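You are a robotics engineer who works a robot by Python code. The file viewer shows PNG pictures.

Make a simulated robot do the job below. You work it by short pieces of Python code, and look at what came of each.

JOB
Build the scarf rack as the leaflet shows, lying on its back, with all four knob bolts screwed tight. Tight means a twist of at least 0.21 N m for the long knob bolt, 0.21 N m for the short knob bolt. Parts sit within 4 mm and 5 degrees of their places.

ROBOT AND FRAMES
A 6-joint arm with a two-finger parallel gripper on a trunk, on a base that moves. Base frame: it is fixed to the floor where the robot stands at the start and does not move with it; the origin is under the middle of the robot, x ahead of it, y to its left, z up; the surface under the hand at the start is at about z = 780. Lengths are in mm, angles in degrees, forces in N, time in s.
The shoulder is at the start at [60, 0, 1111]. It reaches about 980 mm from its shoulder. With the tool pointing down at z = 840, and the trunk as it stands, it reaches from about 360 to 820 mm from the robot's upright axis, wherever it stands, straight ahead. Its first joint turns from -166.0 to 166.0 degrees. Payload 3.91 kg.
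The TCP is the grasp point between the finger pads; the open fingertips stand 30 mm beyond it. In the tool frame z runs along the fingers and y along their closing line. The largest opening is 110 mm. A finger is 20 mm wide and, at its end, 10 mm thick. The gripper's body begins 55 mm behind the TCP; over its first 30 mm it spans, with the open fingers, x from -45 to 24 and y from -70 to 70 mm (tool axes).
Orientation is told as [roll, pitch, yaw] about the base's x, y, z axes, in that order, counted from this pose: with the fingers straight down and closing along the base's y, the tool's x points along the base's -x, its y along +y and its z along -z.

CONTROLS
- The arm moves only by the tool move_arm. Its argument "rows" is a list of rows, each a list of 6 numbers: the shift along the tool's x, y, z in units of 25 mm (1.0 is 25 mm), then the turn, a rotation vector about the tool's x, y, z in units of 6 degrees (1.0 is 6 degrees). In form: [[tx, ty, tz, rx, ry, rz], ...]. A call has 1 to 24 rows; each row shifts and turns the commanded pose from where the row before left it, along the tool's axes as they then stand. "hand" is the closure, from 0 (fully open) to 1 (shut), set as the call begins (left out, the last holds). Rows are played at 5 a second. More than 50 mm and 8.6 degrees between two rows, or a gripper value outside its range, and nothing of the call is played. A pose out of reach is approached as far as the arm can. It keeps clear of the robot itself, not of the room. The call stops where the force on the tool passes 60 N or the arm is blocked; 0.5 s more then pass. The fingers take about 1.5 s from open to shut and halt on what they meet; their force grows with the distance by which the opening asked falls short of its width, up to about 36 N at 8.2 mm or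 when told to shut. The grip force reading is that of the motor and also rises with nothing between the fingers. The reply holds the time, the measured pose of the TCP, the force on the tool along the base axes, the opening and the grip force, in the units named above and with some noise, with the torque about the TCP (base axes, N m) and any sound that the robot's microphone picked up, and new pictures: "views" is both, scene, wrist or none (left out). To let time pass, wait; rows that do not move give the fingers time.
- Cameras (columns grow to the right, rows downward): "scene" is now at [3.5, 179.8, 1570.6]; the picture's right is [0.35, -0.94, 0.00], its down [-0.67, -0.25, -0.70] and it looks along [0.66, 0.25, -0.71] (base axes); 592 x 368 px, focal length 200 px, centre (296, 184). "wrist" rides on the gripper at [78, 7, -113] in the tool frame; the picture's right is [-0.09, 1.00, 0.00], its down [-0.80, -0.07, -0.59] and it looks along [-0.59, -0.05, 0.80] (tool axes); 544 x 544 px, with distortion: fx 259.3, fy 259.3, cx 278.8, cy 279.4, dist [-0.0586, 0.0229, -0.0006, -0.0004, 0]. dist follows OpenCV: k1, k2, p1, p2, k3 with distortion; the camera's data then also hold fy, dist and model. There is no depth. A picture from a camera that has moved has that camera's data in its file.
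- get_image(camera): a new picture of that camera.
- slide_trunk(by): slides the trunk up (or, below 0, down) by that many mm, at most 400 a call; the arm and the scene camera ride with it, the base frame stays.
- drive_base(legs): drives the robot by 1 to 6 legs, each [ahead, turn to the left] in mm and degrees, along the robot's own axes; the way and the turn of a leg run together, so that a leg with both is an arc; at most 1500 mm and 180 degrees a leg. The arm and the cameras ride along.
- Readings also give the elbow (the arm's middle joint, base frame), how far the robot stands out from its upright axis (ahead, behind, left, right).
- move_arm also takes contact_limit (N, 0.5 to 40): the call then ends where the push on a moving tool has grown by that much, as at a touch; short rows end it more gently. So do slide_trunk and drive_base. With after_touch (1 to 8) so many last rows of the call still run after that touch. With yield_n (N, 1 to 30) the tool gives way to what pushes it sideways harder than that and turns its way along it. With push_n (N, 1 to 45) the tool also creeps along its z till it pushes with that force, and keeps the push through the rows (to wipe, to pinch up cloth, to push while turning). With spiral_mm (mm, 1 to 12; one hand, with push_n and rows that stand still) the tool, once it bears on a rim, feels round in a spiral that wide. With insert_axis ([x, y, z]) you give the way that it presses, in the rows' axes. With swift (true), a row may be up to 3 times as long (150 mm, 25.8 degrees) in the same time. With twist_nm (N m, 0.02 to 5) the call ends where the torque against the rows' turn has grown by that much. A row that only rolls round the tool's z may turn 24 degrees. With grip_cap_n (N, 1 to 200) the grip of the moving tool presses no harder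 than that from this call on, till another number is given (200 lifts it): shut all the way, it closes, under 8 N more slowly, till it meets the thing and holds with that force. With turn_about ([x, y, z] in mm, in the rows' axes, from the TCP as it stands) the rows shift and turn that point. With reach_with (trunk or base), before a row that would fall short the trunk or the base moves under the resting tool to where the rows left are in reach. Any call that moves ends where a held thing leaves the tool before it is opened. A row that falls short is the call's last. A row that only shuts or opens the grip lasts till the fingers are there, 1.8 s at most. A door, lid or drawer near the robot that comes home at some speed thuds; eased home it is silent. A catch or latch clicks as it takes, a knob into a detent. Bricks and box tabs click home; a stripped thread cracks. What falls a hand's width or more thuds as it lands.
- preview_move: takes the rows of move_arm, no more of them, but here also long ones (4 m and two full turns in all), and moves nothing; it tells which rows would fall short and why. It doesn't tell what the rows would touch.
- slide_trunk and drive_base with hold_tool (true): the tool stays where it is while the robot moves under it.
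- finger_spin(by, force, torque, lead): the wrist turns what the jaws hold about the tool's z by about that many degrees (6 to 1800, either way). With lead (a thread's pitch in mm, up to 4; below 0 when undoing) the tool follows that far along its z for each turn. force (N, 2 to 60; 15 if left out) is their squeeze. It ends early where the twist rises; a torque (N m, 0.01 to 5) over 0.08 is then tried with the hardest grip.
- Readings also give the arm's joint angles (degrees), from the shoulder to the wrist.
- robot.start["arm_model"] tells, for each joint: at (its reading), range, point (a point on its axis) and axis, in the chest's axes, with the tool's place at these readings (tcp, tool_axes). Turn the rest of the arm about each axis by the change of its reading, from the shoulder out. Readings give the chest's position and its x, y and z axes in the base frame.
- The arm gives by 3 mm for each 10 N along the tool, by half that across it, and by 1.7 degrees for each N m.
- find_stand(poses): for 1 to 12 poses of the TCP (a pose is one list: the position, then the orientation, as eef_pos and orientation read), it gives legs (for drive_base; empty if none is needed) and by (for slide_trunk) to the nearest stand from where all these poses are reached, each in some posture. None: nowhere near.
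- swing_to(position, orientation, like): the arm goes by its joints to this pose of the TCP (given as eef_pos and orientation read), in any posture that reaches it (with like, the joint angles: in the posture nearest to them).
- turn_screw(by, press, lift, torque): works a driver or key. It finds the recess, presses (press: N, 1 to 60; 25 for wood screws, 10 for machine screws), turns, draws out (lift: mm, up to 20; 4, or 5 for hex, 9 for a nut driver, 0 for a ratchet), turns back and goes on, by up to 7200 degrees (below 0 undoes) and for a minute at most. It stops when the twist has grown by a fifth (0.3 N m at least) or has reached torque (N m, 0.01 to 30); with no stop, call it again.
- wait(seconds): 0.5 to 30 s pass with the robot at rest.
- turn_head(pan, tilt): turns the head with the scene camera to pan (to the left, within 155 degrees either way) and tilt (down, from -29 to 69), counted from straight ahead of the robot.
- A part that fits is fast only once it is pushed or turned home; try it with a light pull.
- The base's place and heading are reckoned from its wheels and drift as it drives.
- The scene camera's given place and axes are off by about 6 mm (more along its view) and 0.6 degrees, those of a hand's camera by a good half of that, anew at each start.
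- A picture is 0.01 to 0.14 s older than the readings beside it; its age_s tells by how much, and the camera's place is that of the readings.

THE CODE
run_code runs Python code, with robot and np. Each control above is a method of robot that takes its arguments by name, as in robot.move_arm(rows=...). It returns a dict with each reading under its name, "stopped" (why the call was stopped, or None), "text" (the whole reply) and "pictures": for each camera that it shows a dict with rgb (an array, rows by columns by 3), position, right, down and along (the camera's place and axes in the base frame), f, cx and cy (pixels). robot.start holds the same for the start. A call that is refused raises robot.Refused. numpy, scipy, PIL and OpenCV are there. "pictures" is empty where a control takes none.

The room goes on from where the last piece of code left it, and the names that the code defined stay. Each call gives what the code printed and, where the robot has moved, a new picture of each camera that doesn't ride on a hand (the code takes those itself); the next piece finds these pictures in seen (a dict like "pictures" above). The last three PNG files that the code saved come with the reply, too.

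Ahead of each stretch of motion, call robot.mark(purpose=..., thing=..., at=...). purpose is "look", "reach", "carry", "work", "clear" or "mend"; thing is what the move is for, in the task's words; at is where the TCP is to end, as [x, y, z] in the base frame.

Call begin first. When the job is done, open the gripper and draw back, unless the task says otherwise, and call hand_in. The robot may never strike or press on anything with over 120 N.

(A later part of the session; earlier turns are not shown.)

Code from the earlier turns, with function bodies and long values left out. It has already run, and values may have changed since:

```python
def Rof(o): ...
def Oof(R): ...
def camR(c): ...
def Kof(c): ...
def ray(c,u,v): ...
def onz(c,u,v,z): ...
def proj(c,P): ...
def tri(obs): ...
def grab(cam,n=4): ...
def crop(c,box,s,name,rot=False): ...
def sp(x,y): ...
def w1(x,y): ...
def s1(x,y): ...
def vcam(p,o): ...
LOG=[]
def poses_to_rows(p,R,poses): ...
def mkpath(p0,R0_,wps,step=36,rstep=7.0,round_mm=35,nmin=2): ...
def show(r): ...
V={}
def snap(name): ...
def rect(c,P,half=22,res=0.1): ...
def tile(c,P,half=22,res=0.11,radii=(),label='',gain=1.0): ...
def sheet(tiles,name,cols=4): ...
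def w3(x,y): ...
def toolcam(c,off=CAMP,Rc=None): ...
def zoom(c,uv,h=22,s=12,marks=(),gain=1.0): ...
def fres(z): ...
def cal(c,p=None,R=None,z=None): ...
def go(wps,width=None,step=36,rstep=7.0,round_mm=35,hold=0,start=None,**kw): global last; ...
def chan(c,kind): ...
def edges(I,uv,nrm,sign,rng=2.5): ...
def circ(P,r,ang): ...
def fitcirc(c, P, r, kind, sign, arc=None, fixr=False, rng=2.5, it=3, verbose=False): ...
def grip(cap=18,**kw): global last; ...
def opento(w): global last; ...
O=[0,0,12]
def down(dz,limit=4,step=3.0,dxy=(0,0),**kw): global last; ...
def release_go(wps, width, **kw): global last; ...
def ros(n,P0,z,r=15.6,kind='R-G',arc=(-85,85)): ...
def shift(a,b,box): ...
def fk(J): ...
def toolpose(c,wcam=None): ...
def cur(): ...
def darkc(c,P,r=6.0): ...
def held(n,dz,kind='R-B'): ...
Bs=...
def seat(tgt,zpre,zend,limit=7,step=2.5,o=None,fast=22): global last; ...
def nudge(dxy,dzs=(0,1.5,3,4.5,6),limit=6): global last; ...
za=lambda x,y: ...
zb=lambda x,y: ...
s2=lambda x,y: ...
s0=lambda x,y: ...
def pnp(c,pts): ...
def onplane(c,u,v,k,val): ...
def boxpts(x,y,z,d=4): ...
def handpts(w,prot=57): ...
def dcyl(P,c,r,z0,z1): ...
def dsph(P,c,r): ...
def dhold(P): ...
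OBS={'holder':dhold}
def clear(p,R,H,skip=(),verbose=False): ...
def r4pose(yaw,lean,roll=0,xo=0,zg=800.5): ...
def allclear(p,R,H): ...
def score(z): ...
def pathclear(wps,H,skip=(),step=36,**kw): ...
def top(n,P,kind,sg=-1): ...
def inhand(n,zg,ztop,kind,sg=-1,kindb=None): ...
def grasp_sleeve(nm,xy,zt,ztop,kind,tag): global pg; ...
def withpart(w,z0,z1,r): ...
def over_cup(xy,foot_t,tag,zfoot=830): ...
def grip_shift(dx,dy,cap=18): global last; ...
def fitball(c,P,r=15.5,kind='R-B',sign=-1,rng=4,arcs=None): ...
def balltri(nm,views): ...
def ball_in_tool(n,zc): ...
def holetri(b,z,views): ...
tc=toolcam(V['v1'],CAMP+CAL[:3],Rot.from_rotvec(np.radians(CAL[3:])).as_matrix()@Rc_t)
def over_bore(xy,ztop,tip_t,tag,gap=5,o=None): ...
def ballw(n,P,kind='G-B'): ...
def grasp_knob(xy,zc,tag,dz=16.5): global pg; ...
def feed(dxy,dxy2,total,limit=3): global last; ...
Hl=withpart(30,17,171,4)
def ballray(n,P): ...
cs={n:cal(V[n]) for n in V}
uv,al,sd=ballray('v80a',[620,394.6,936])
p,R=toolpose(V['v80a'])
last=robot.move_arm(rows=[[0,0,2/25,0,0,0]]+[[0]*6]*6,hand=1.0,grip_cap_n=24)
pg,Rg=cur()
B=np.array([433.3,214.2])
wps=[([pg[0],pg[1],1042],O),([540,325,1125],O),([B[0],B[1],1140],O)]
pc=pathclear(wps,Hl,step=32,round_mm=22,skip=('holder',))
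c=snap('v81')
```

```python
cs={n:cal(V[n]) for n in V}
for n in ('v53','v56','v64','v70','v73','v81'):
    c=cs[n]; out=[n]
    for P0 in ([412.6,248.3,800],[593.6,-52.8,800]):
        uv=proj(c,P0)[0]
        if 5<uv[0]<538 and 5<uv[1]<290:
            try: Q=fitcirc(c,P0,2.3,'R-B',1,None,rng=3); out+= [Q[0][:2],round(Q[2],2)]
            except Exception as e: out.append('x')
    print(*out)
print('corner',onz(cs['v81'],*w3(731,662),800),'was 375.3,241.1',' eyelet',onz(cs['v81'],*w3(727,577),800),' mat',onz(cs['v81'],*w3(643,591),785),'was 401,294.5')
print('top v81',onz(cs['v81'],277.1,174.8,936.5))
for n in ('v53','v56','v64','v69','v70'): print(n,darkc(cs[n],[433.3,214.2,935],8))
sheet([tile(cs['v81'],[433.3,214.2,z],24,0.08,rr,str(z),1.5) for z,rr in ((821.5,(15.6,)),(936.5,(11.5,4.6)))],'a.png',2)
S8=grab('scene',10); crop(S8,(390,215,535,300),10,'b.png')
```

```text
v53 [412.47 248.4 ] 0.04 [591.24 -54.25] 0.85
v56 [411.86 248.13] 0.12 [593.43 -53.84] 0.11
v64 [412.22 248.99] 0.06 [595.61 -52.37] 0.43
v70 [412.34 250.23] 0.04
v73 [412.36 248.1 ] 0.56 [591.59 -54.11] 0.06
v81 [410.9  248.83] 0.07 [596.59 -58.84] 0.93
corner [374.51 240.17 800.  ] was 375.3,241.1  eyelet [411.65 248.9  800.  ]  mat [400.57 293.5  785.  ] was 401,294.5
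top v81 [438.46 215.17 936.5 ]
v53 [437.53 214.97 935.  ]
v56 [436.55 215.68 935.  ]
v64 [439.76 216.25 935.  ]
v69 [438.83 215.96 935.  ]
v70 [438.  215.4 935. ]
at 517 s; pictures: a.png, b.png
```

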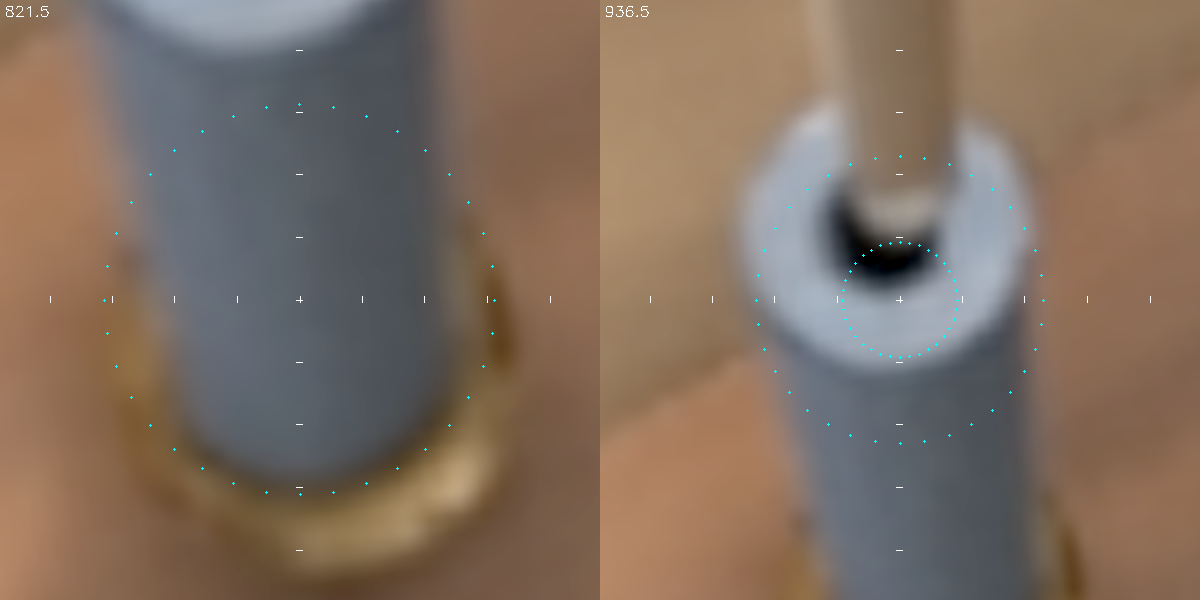

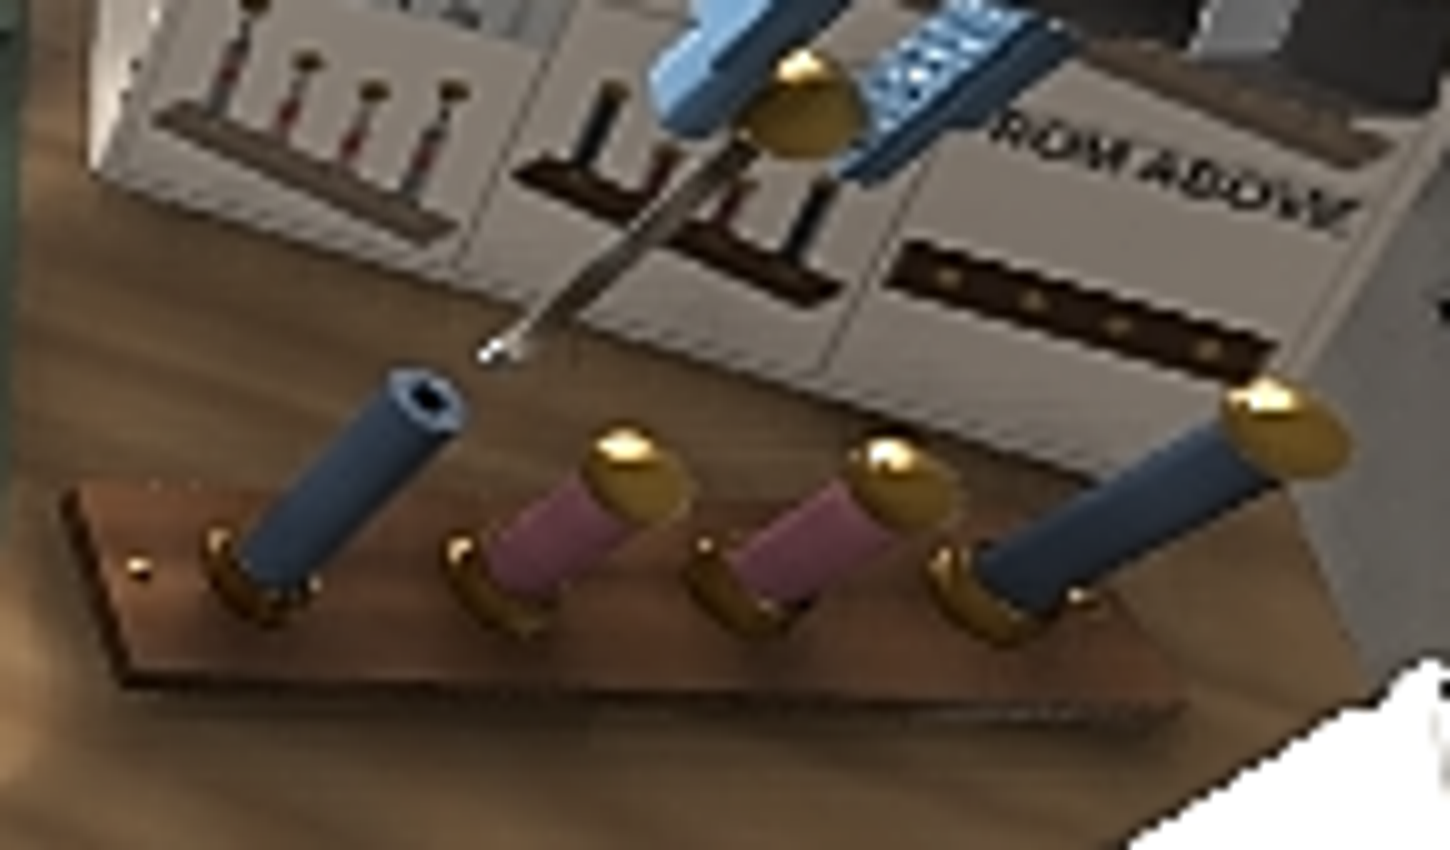

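```python
p,R=cur(); print(p, Oof(R))
print(last['text'][:900])
print(onplane(tc,276.1,176.2,2,168.6))
print(pg)
```

```text
[ 433.85  212.82 1140.44] [-0.1   0.08 12.38]
clock: 516.8
eef_pos: [435.2, 213.1, 1141.8]
orientation: [-0.1, 0.0, 12.5]
contact_force: [-1.0, -0.5, -0.9]
wrist_torque: [-0.01, 0.0, -0.02]
grip_width: 29.3
gripper_force: 20.9
joint angles: [21.3, 4.3, 0.0, 117.4, -0.1, 58.3, -21.7]
elbow: [104.3, 270.0, 1506.4]
joints allow a turn about the tool's z of: [190.0, -150.0]
trunk travel left (down, up): [-536.0, 74.0]
robot x, y, heading: [-18.8, 268.1, 11.9]
stands out: [489.0, 260.0, 269.0, 263.0]
chest position: [-22.0, 265.4, 1111.0]
chest axes: [[0.9786, 0.2058, -0.0001], [-0.2058, 0.9786, 0.0], [0.0001, 0.0, 1.0]]
head pan, tilt: [20.5, 45.3]
[  2.48   1.4  168.6 ]
[620.12 394.02 953.24]
at 517 s; pictures: none, as the robot has not moved
```

```python
tip_t=np.array([2.1,1.4,168.6])
robot.mark(purpose='carry',thing='long knob bolt',at=[433,214,966])
over_bore((438.6,215.3),936.5,tip_t,'v82',gap=6,o=[-0.5,-0.8,12])
```

```text
t 518.0 pos [439.4, 216.7, 1110.8] ori [-0.3, -0.9, 11.9] F [-0.3, 0.4, -2.1] T [-0.02, 0.0, 0.01] w 29.3 gf 20.5 stop None J [20.7, 6.4, 0.0, 119.9, 0.1, 52.7, -20.8]
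    ["joints allow a turn about the tool's z of: [190.0, -150.0]"]
   at [ 438.65  216.62 1110.52] [-0.28 -0.92 11.9 ] err [ 0.31  1.3  -0.6 ]
v82 cam in tool [  79.56    7.35 -111.9 ]
tip [439.13 217.32 941.91]
at 518 s; pictures: scene, a.png
```

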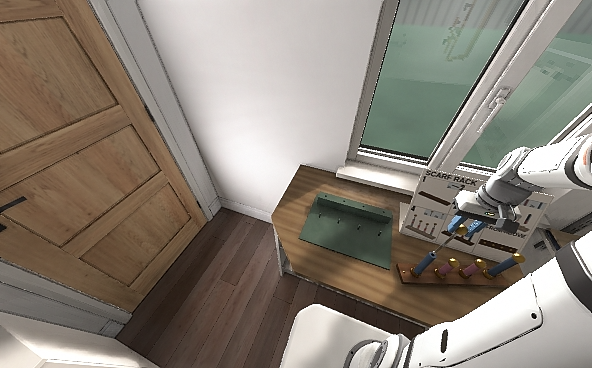

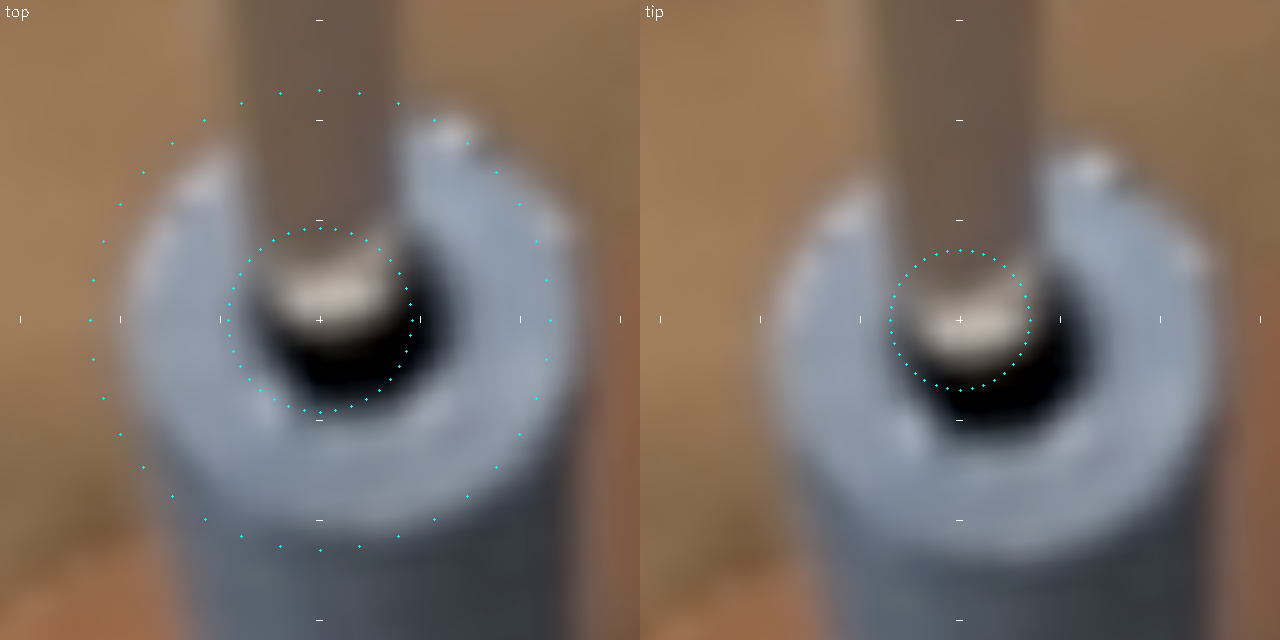

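```python
feed((0.2,-1.6),(-5.8,-1.4),148.8,limit=3)
p,R=cur(); print('rise over grasp',p[2]-pg[2]); print(last['text'][:400])
c=snap('v83'); cs['v83']=cal(c)
from PIL import Image
Image.fromarray(c['rgb']).resize((1088,1088),Image.LANCZOS).save('a.png')
```

```text
t 525.2 pos [434.8, 212.9, 970.4] ori [-0.3, -1.0, 11.9] F [0.6, -0.3, -0.6] T [0.01, 0.01, 0.02] w 29.3 gf 20.4 stop stopped in row 23: the force on the tool changed by as much as was asked; the commanded pose now lies on the row's line, as far along as the tool got J [21.4, 20.4, 0.0, 128.5, 0.2, 30.1, -21.5]
    ["joints allow a turn about the tool's z of: [190.0, -150.0]", "stopped in row 23: the force on the tool changed by as much as was asked; the commanded pose now lies on the row's line, as far along as the tool got"]
[433.87 212.79 970.62] [-0.26 -0.96 11.84]
rise over grasp 17.383923129102527
clock: 525.2
eef_pos: [434.8, 212.9, 970.4]
orientation: [-0.3, -1.0, 11.9]
contact_force: [0.6, -0.3, -0.6]
wrist_torque: [0.01, 0.01, 0.02]
grip_width: 29.3
gripper_force: 20.4
joint angles: [21.4, 20.4, 0.0, 128.5, 0.2, 30.1, -21.5]
elbow: [209.0, 250.8, 1470.9]
joints allow a turn about the tool's z of: [190.0, -150.0]
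trunk travel left (down, up): [-536.0, 74.0]
robot x, y, heading: [-18.9, 2
v83 cam in tool [  78.94    7.77 -113.64]
at 525 s; pictures: scene, a.png
```

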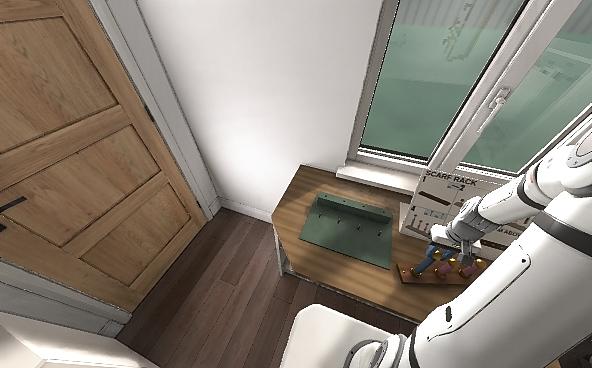

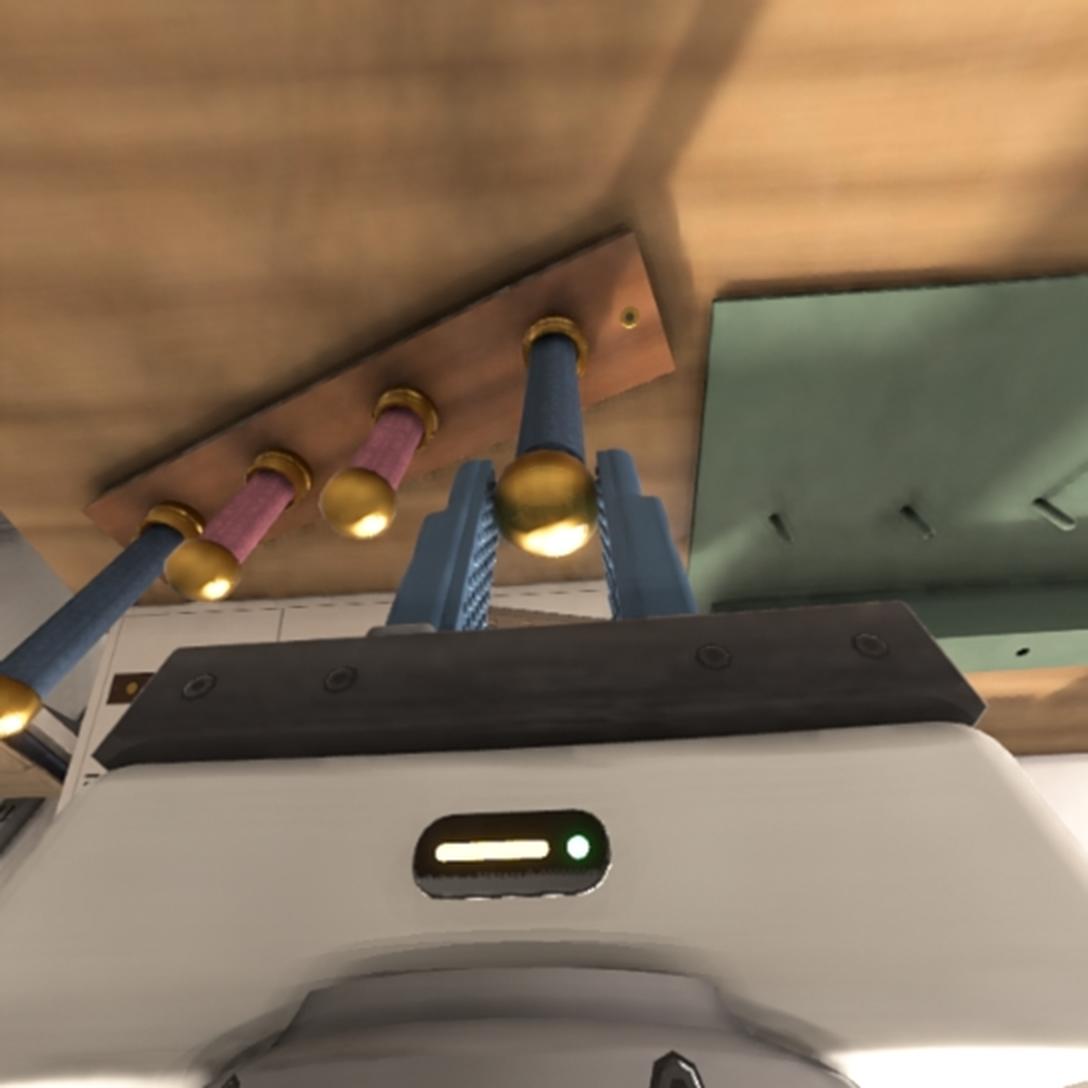

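```python
print(Bs)
c=cs['v83']
sheet([tile(c,[433.3,214.2,805],28,0.0875,(11.5,17,19),'ros',1.2),tile(c,[433.9,212.8,936.5],28,0.0875,(11.5,15),'top',1.2)],'a.png',2)
crop(c,(230,140,330,290),7,'b.png',0)
```

```text
{'b1': array([433.8, 213.6, 806. ]), 'b2': array([480. , 136.3, 806. ]), 'b3': array([526.2,  59.3, 806. ]), 'b4': array([572.4, -17.3, 806. ])}
at 525 s; pictures: a.png, b.png
```

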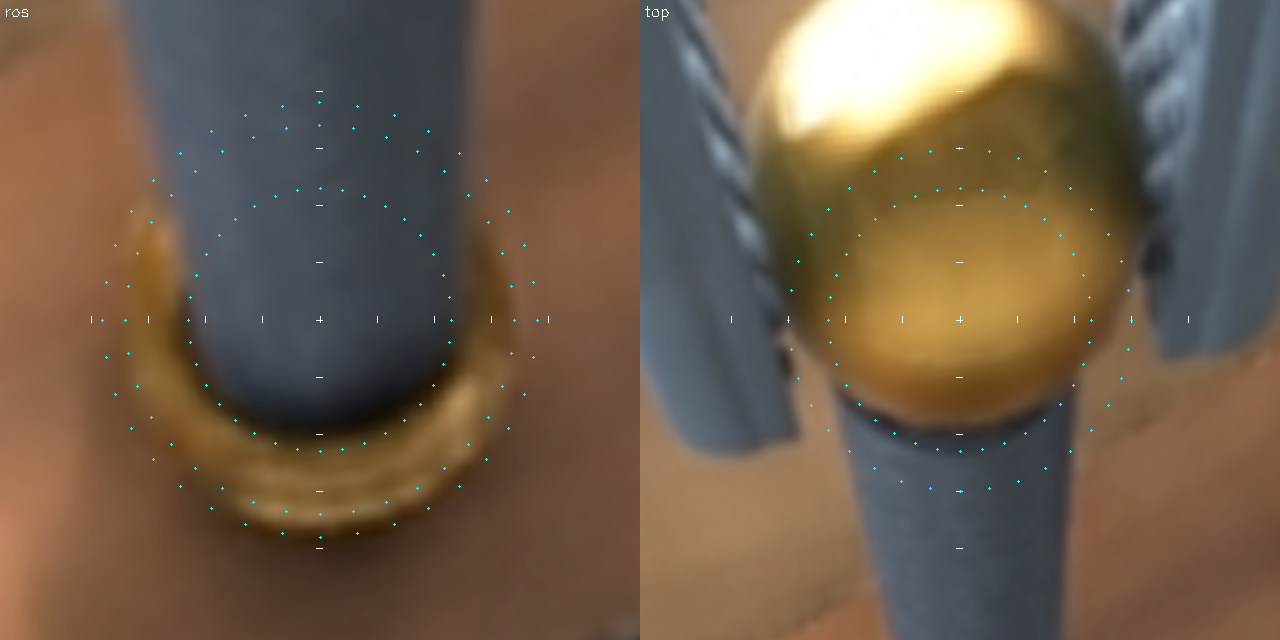

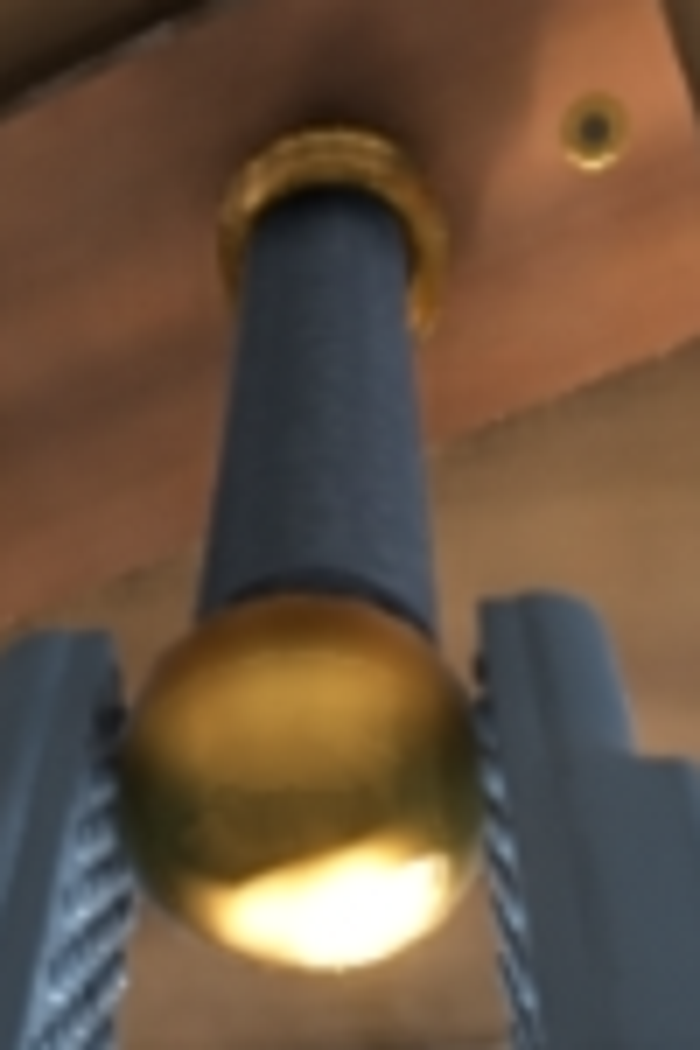

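```python
p,R=cur(); tip=p+R@tip_t; print('tip',tip)
d=np.array([433.4-tip[0],214.1-tip[1],0]); print(d)
dt=R.T@d/25/3
robot.mark(purpose='work',thing='long knob bolt',at=[433,214,966])
last=robot.move_arm(rows=[[dt[0],dt[1],0,0,0,0]]*3+[[0]*6]*4,push_n=6); show(last)
p,R=cur(); print(p,Oof(R),'rise',p[2]-pg[2]); print(last['text'][:300])
```

```text
tip [434.45 213.55 802.  ]
[-1.05  0.55  0.  ]
t 526.8 pos [433.4, 213.8, 965.6] ori [-0.3, -0.9, 11.9] F [0.0, 0.0, 4.8] T [0.02, 0.06, 0.01] w 29.3 gf 20.7 stop None J [21.3, 20.9, 0.0, 128.8, 0.1, 29.4, -21.5]
    ['mean force: [-0.34, 0.16, 3.83]', "joints allow a turn about the tool's z of: [190.0, -150.0]"]
[432.18 213.65 965.67] [-0.3  -0.82 11.95] rise 12.43324942097729
clock: 526.8
eef_pos: [433.4, 213.8, 965.6]
orientation: [-0.3, -0.9, 11.9]
contact_force: [0.0, 0.0, 4.8]
mean force: [-0.34, 0.16, 3.83]
wrist_torque: [0.02, 0.06, 0.01]
grip_width: 29.3
gripper_force: 20.7
joint angles: [21.3, 20.9, 0.0, 128.8, 0.1, 29.4, -21.5]
elbow: [212.7, 250.3, 1471.9]
join
at 527 s; pictures: scene
```

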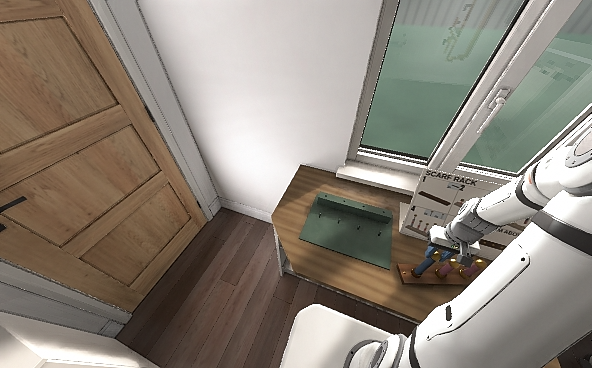

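```python
c=snap('v84'); cs['v84']=cal(c)
p,R=cur()
P=p+R@np.array([0,0,17.2])
print(P)
try:
    print(ballray('v84',P))
except Exception as e: print(e)
sheet([tile(cs['v84'],[433.3,214.2,805],28,0.0875,(11.5,17,19),'ros',1.2),tile(cs['v84'],P,28,0.0875,(14.7,),'ball',1.2)],'a.png',2)
for l in LOG[-8:]: print([np.round(x,1) for x in l])
```

```text
v84 cam in tool [  80.17    8.29 -112.82]
[432.43 213.62 948.47]
(array([272.55, 251.43]), np.float64(0.09907356030988783), np.float64(0.35643590434367073))
[array([603.4, 484.1, 950.8]), array([ 572.4,  -17.7, 1136. ]), array([ 576.2,  -19.5, 1134.5]), array([ 576.6,  -19.1, 1134. ])]
[array([ 576.2,  -19.5, 1134.5]), array([ 570.1,  -17.9, 1108.7]), array([ 569.5,  -17. , 1110.4]), array([ 569.9,  -16.7, 1110.3])]
[array([571.2, -16.7, 963.3]), array([572.2, -17.1, 963.3]), array([571.6, -16.5, 963.1]), array([572.2, -16.8, 963. ])]
[array([571.5, -16.7, 956.4]), array([ 571.5,  -16.7, 1015. ]), array([ 570.9,  -16.4, 1015.2]), array([ 571.7,  -15.8, 1014.9])]
[array([ 570.9,  -16.4, 1015.2]), array([ 620.8,  394.4, 1012. ]), array([ 620.2,  393.8, 1010.7]), array([ 621.3,  393.6, 1010.7])]
[array([ 620.2,  393.8, 1010.7]), array([619.8, 394.6, 953. ]), array([619.9, 394.6, 955.5]), array([620.8, 393.9, 955. ])]
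[array([620.1, 394. , 953.2]), array([ 433.3,  214.2, 1140. ]), array([ 433.9,  212.8, 1140.4]), array([ 435.2,  213.1, 1141.8])]
[array([ 433.9,  212.8, 1140.4]), array([ 438.3,  215.3, 1111.1]), array([ 438.6,  216.6, 1110.5]), array([ 439.4,  216.7, 1110.8])]
at 527 s; pictures: a.png
```

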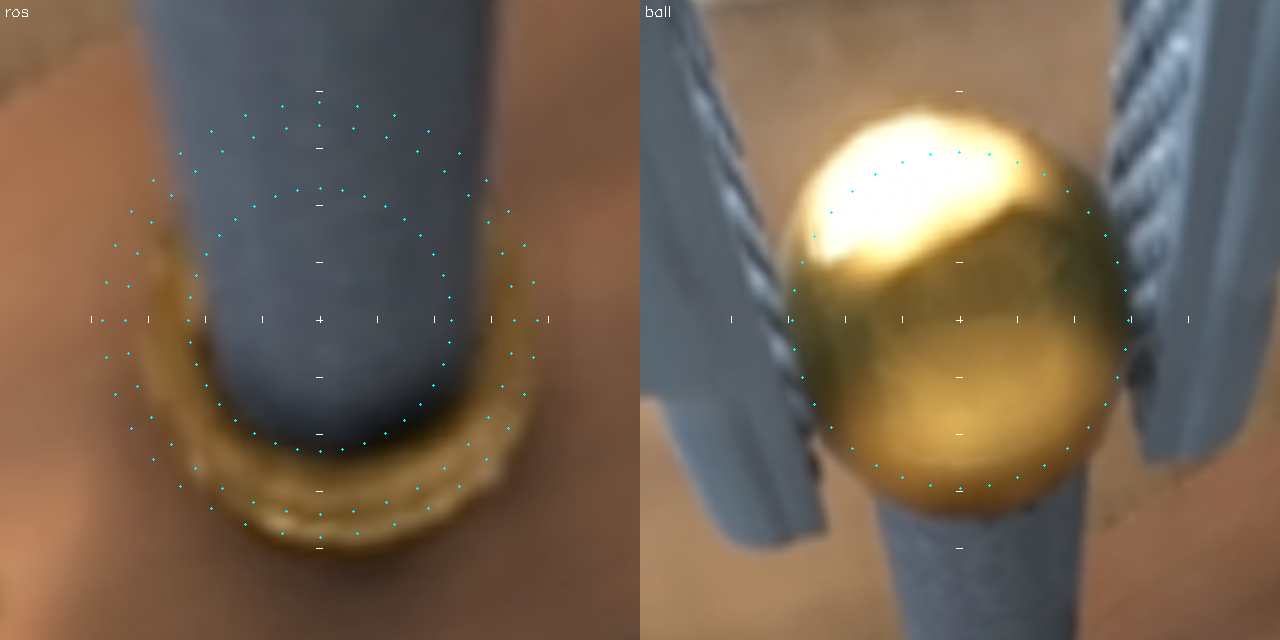

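```python
c=snap('v85'); cs['v85']=cal(c)
ims=[]
for n in ('v83','v84','v85'):
    ims.append(tile(cs[n],[425,228,800],45,0.2,(),n,1.2))
for n in ('v83','v84','v85'):
    ims.append(tile(cs[n],[479.5,136.5,805],45,0.2,(17,19),n,1.2))
sheet(ims,'a.png',3)
```

```text
v85 cam in tool [  80.17    8.29 -112.82]
at 527 s; pictures: a.png
```

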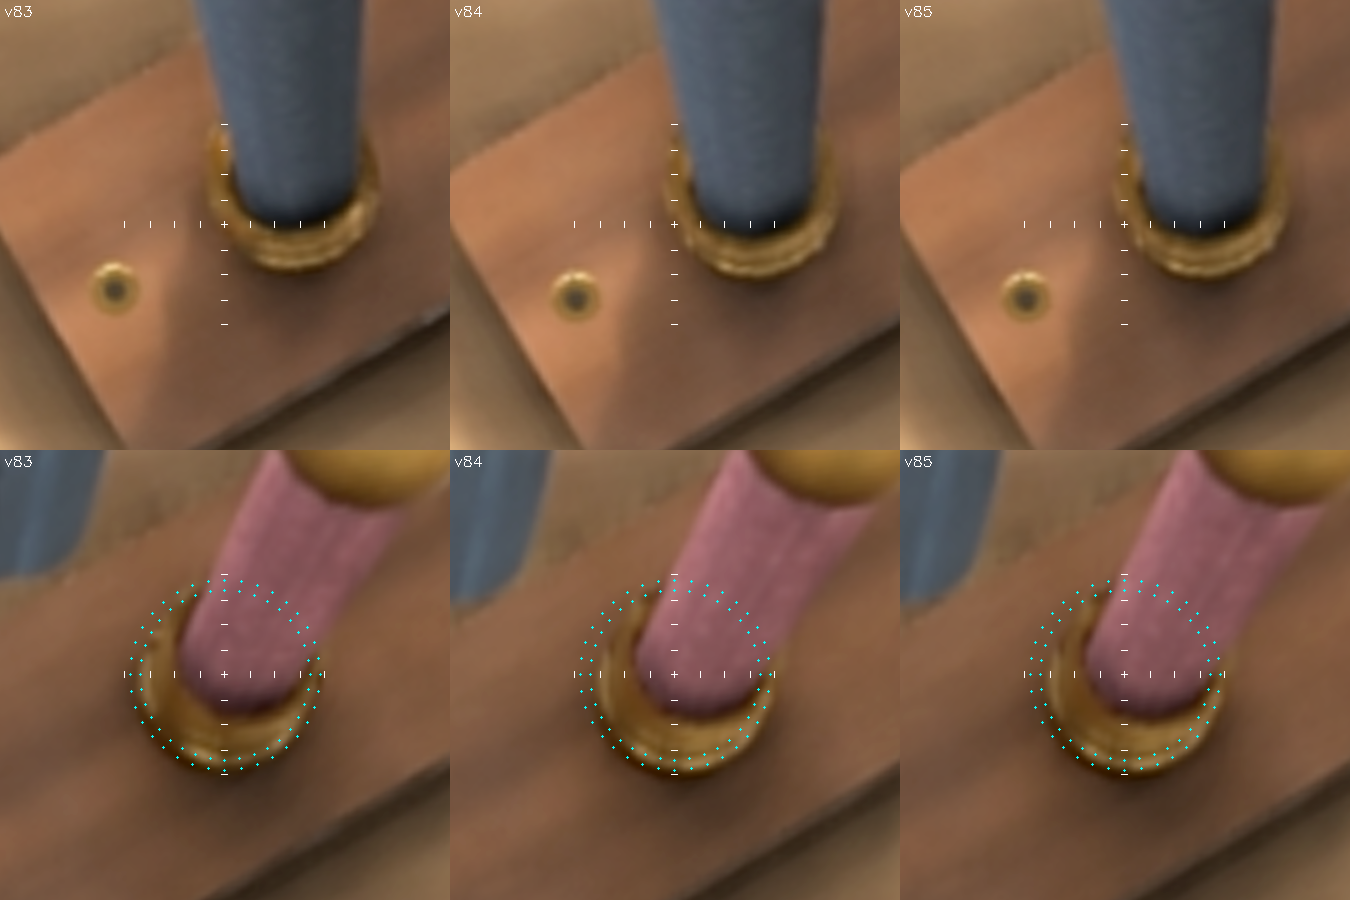

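```python
c=cs['v83']
pts=[onz(c,357,150,781),onz(c,337,185,798),onz(c,316,116,798),onz(c,42,255,798)]
print(pts)
ims=[]
for n in ('v83','v85'):
    for P in pts: ims.append(tile(cs[n],P,17,0.1,(),n,1.2))
sheet(ims,'a.png',4)
for n in ('v83','v85'): print(V[n]['eef'],V[n]['position'],toolpose(V[n])[0],Oof(toolpose(V[n])[1]))
```

```text
[array([401.65, 296.38, 781.  ]), array([436.05, 280.06, 798.  ]), array([375.33, 244.28, 798.  ]), array([570.3 , -83.12, 798.  ])]
[434.8 212.9 970.4] [ 353.9  204.4 1082.6] [433.87 212.79 970.62] [-0.26 -0.96 11.84]
[433.4 213.8 965.6] [ 351.4  205.6 1077.1] [432.18 213.65 965.67] [-0.3  -0.82 11.95]
at 527 s; pictures: a.png
```

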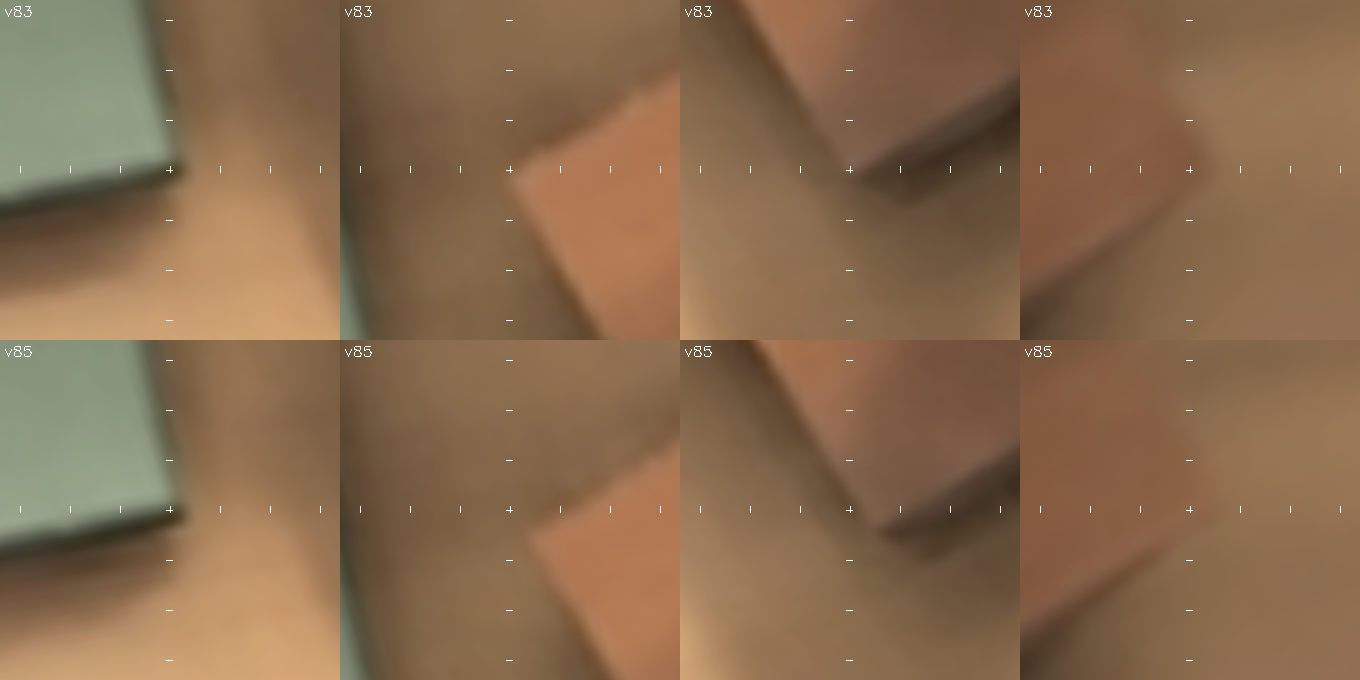

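```python
robot.mark(purpose='work',thing='long knob bolt',at=[432,213,960])
p,R=cur()
go([(np.array([432.2,212.6,p[2]]),O)])
last=robot.finger_spin(by=1800,force=15,torque=0.3,lead=1.25); show(last); print(last['text'][-500:])
p,R=cur(); print(p,Oof(R))
```

```text
t 527.4 pos [433.6, 213.8, 965.6] ori [-0.1, -0.3, 11.9] F [-2.7, 3.5, 6.0] T [-0.06, -0.02, -0.02] w 29.3 gf 20.8 stop None J [21.4, 21.2, 0.0, 128.3, 0.1, 30.2, -21.4]
    ["joints allow a turn about the tool's z of: [190.0, -150.0]"]
   at [432.56 212.98 965.74] [-0.07 -0.28 11.83] err [0.36 0.38 0.07]
t 588.4 pos [434.3, 213.1, 962.3] ori [-0.7, -0.4, -158.4] F [-0.2, -0.3, 0.0] T [0.0, 0.03, 0.0] w 45.5 gf 0.0 stop None J [21.5, 22.0, 0.0, 127.8, 0.8, 31.0, 148.2]
    ['mean force: [-0.23, 0.03, -0.67]', 'fingers rolled: 1070.0', 'strokes: 7']
mean force: [-0.23, 0.03, -0.67]
wrist_torque: [0.0, 0.03, 0.0]
grip_width: 45.5
gripper_force: 0.0
joint angles: [21.5, 22.0, 0.0, 127.8, 0.8, 31.0, 148.2]
elbow: [218.6, 248.2, 1470.1]
trunk travel left (down, up): [-536.0, 74.0]
robot x, y, heading: [-18.9, 268.1, 11.9]
stands out: [537.0, 260.0, 269.0, 263.0]
chest position: [-21.0, 265.1, 1111.9]
chest axes: [[0.9786, 0.2058, -0.0001], [-0.2058, 0.9786, 0.0], [0.0001, 0.0, 1.0]]
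head pan, tilt: [20.5, 45.3]
fingers rolled: 1070.0
strokes: 7
[433.14 213.23 962.04] [  -0.72   -0.38 -158.49]
at 588 s; pictures: scene
```

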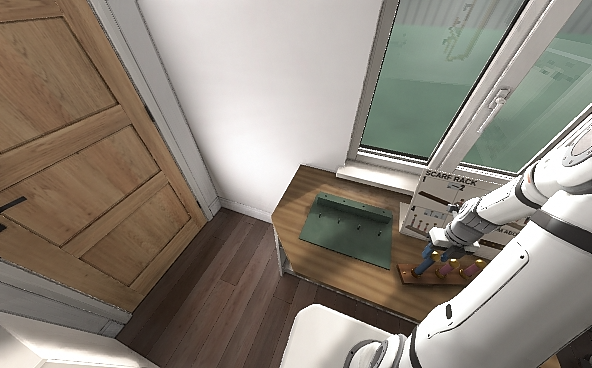

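```python
last=robot.finger_spin(by=1080,force=15,torque=0.3,lead=1.25); show(last); print(last['text'][-300:])
p,R=cur(); print(p,Oof(R))
c=snap('v86'); cs['v86']=cal(c)
Image.fromarray(c['rgb']).resize((1088,1088),Image.LANCZOS).save('a.png')
```

```text
t 633.3 pos [433.4, 213.0, 960.4] ori [0.3, 0.4, -50.0] F [0.9, -0.3, 0.5] T [0.0, 0.0, -0.03] w 45.9 gf 0.0 stop the twist at the wrist rose to the torque asked for J [21.6, 22.0, 0.0, 128.3, 1.1, 29.9, 39.4]
    ['mean force: [0.02, -0.17, 0.11]', 'fingers rolled: 424.0', 'strokes: 5', 'stopped: the twist at the wrist rose to the torque asked for']
 268.1, 11.9]
stands out: [494.0, 260.0, 269.0, 263.0]
chest position: [-21.0, 265.1, 1111.9]
chest axes: [[0.9786, 0.2058, -0.0001], [-0.2058, 0.9786, 0.0], [0.0001, 0.0, 1.0]]
head pan, tilt: [20.5, 45.3]
fingers rolled: 424.0
strokes: 5
stopped: the twist at the wrist rose to the torque asked for
[432.34 213.48 960.17] [  0.3    0.54 -50.02]
v86 cam in tool [  80.23    7.2  -112.81]
at 633 s; pictures: scene, a.png
```

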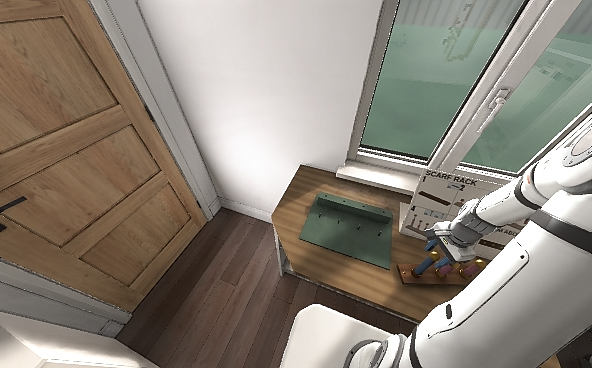

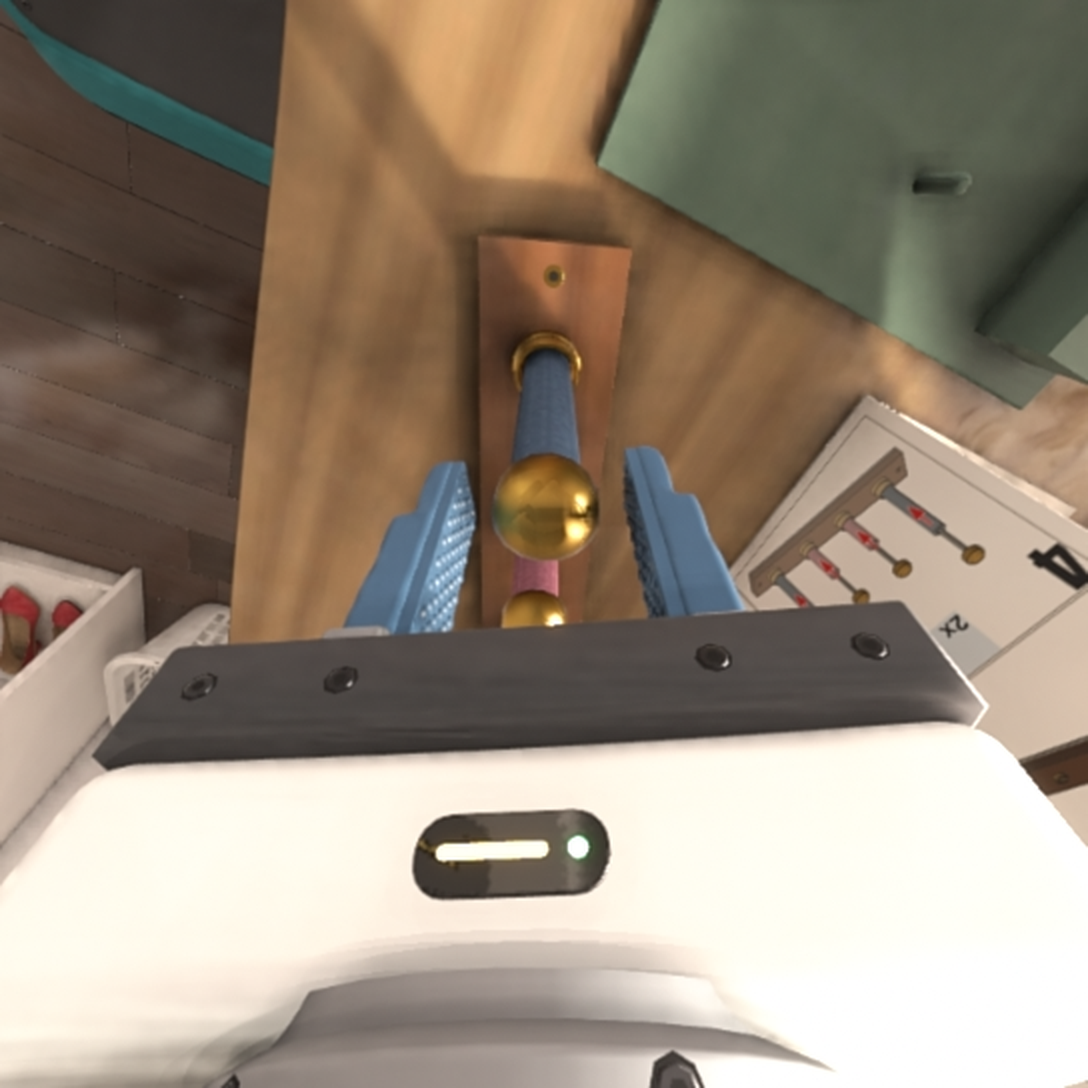

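```python
p,R=cur()
end=np.array([410,150,1085.])
robot.mark(purpose='clear',thing='long knob bolt',at=end.tolist())
go([(np.array([p[0],p[1],1025.]),R),(end,[0,0,12])],width=70,step=25,rstep=7.5,round_mm=20)
c=snap('v87'); cs['v87']=cal(c)
Image.fromarray(c['rgb']).resize((1088,1088),Image.LANCZOS).save('a.png')
s=robot.get_image(camera='scene')['pictures']['scene']
Image.fromarray(s['rgb'][150:320,280:560]).resize((1120,680),Image.LANCZOS).save('b.png')
```

```text
t 636.1 pos [410.8, 150.5, 1084.5] ori [-0.1, -0.2, 12.2] F [-0.3, 0.5, -0.2] T [0.0, 0.01, 0.0] w 70.0 gf 0.0 stop None J [30.9, 7.4, 0.0, 123.4, 0.0, 49.1, -31.2]
    ["joints allow a turn about the tool's z of: [200.0, -140.0]"]
   at [ 409.94  150.58 1084.53] [-0.03 -0.01 12.18] err [-0.06  0.58 -0.47]
v87 cam in tool [  78.6     8.29 -112.99]
at 636 s; pictures: scene, a.png, b.png
```

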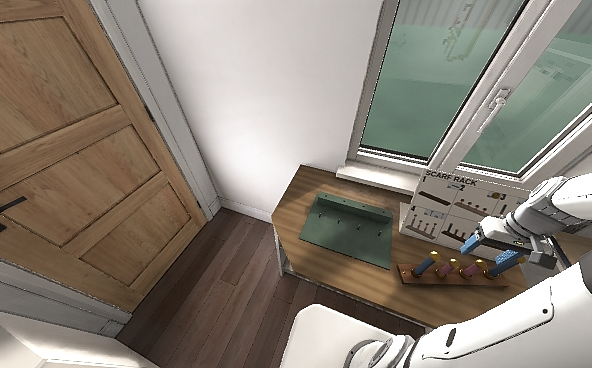

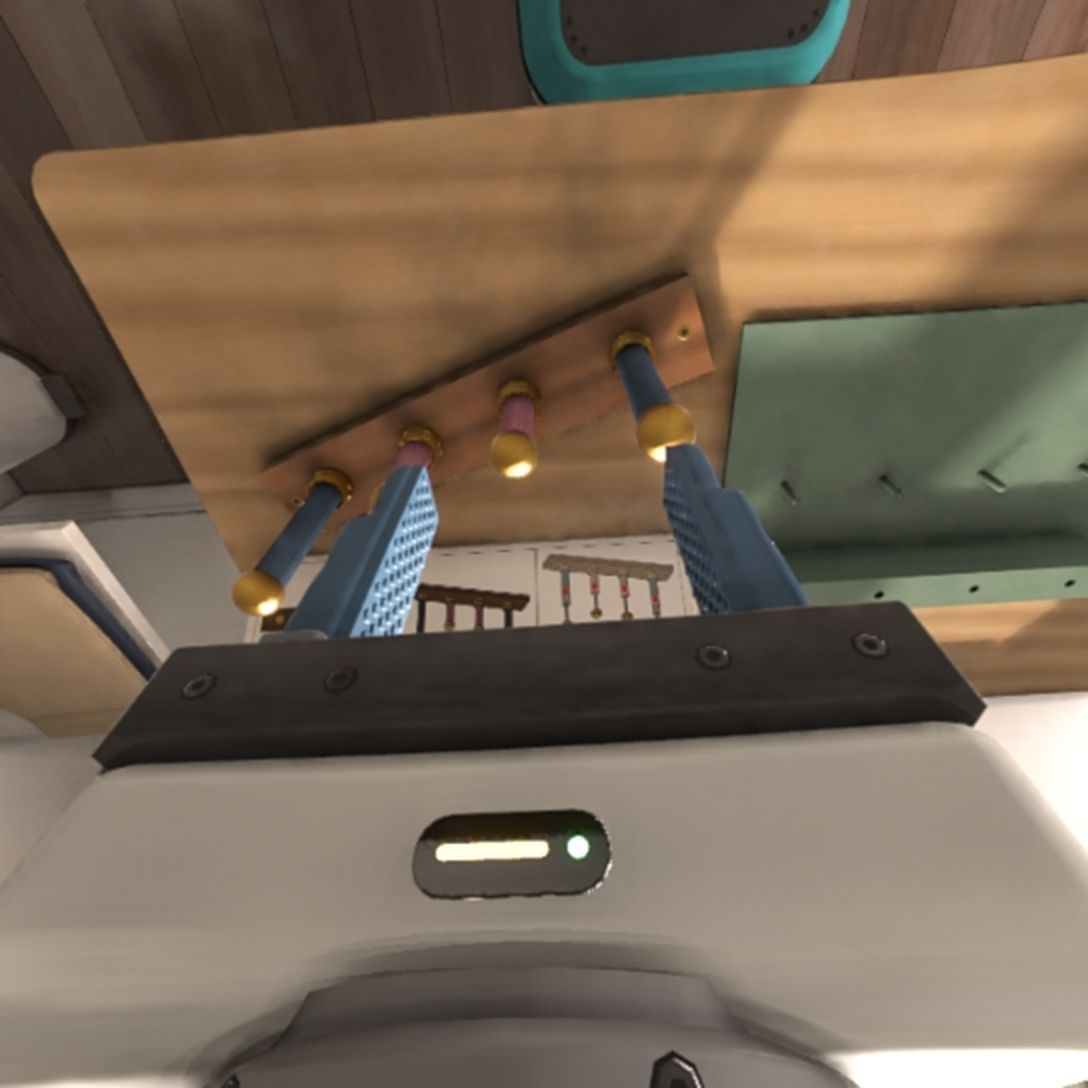

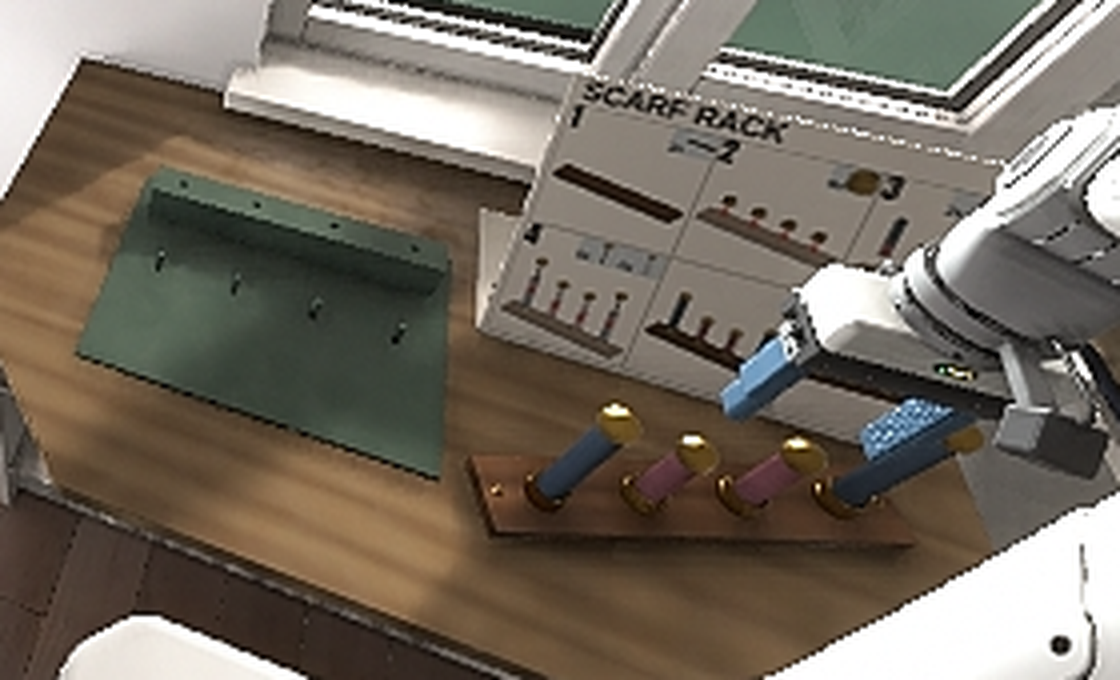

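```python
c=cs['v87']
B={'b1':(432.2,212.8,943),'b2':(479,135.8,893),'b3':(526,59,893),'b4':(572,-17,943)}
ims=[tile(c,[x,y,805],26,0.16,(17,19),k+' rosette',1.2) for k,(x,y,z) in B.items()]+[tile(c,[x,y,z],26,0.16,(14.7,),k+' knob',1.2) for k,(x,y,z) in B.items()]
sheet(ims,'a.png',4)
for k in ('b1','b2','b4'):
    uv,al,sd=ballray('v87',B[k]); d=ray(c,*uv); 
    q=onz(c,uv[0],uv[1],B[k][2]); print(k,'knob on its nominal height',np.round(q,1),'by size',np.round(c['position']+d*14.7/np.sin(al),1),round(sd,2))
# two-view check of the last knob
u1,_,_=ballray('v86',B['b1']); u2,_,_=ballray('v87',B['b1'])
A=np.zeros((3,3)); b=np.zeros(3)
for n,u in (('v86',u1),('v87',u2)):
    d=ray(cs[n],*u); M=np.eye(3)-np.outer(d,d); A+=M; b+=M@cs[n]['position']
print('b1 knob centre',np.linalg.solve(A,b))
```

```text
b1 knob on its nominal height [431.8 212.8 943. ] by size [436.7 216.1 930.6] 0.42
b2 knob on its nominal height [478.3 134.5 893. ] by size [486.8 134.  875.3] 0.56
b4 knob on its nominal height [572.  -21.3 943. ] by size [587.8 -32.2 926.3] 0.54
b1 knob centre [432.36 212.69 943.27]
at 636 s; pictures: a.png
```

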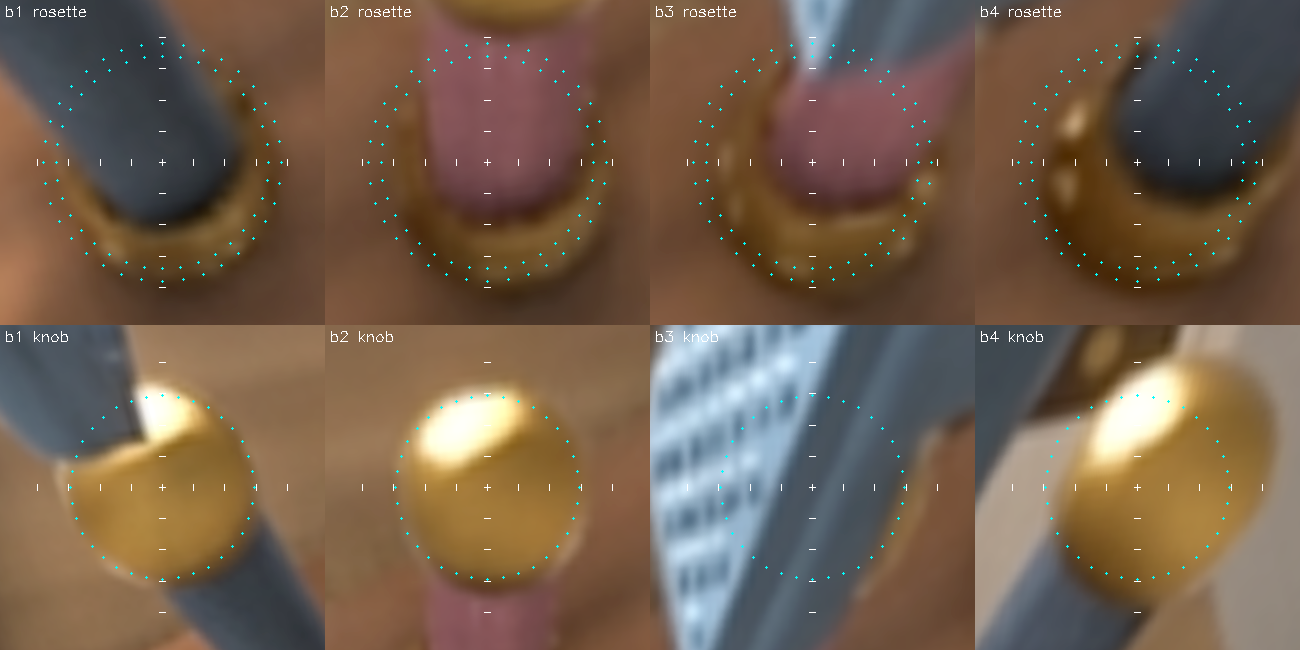

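Request:
hand_in()

```text
Handed in.
```

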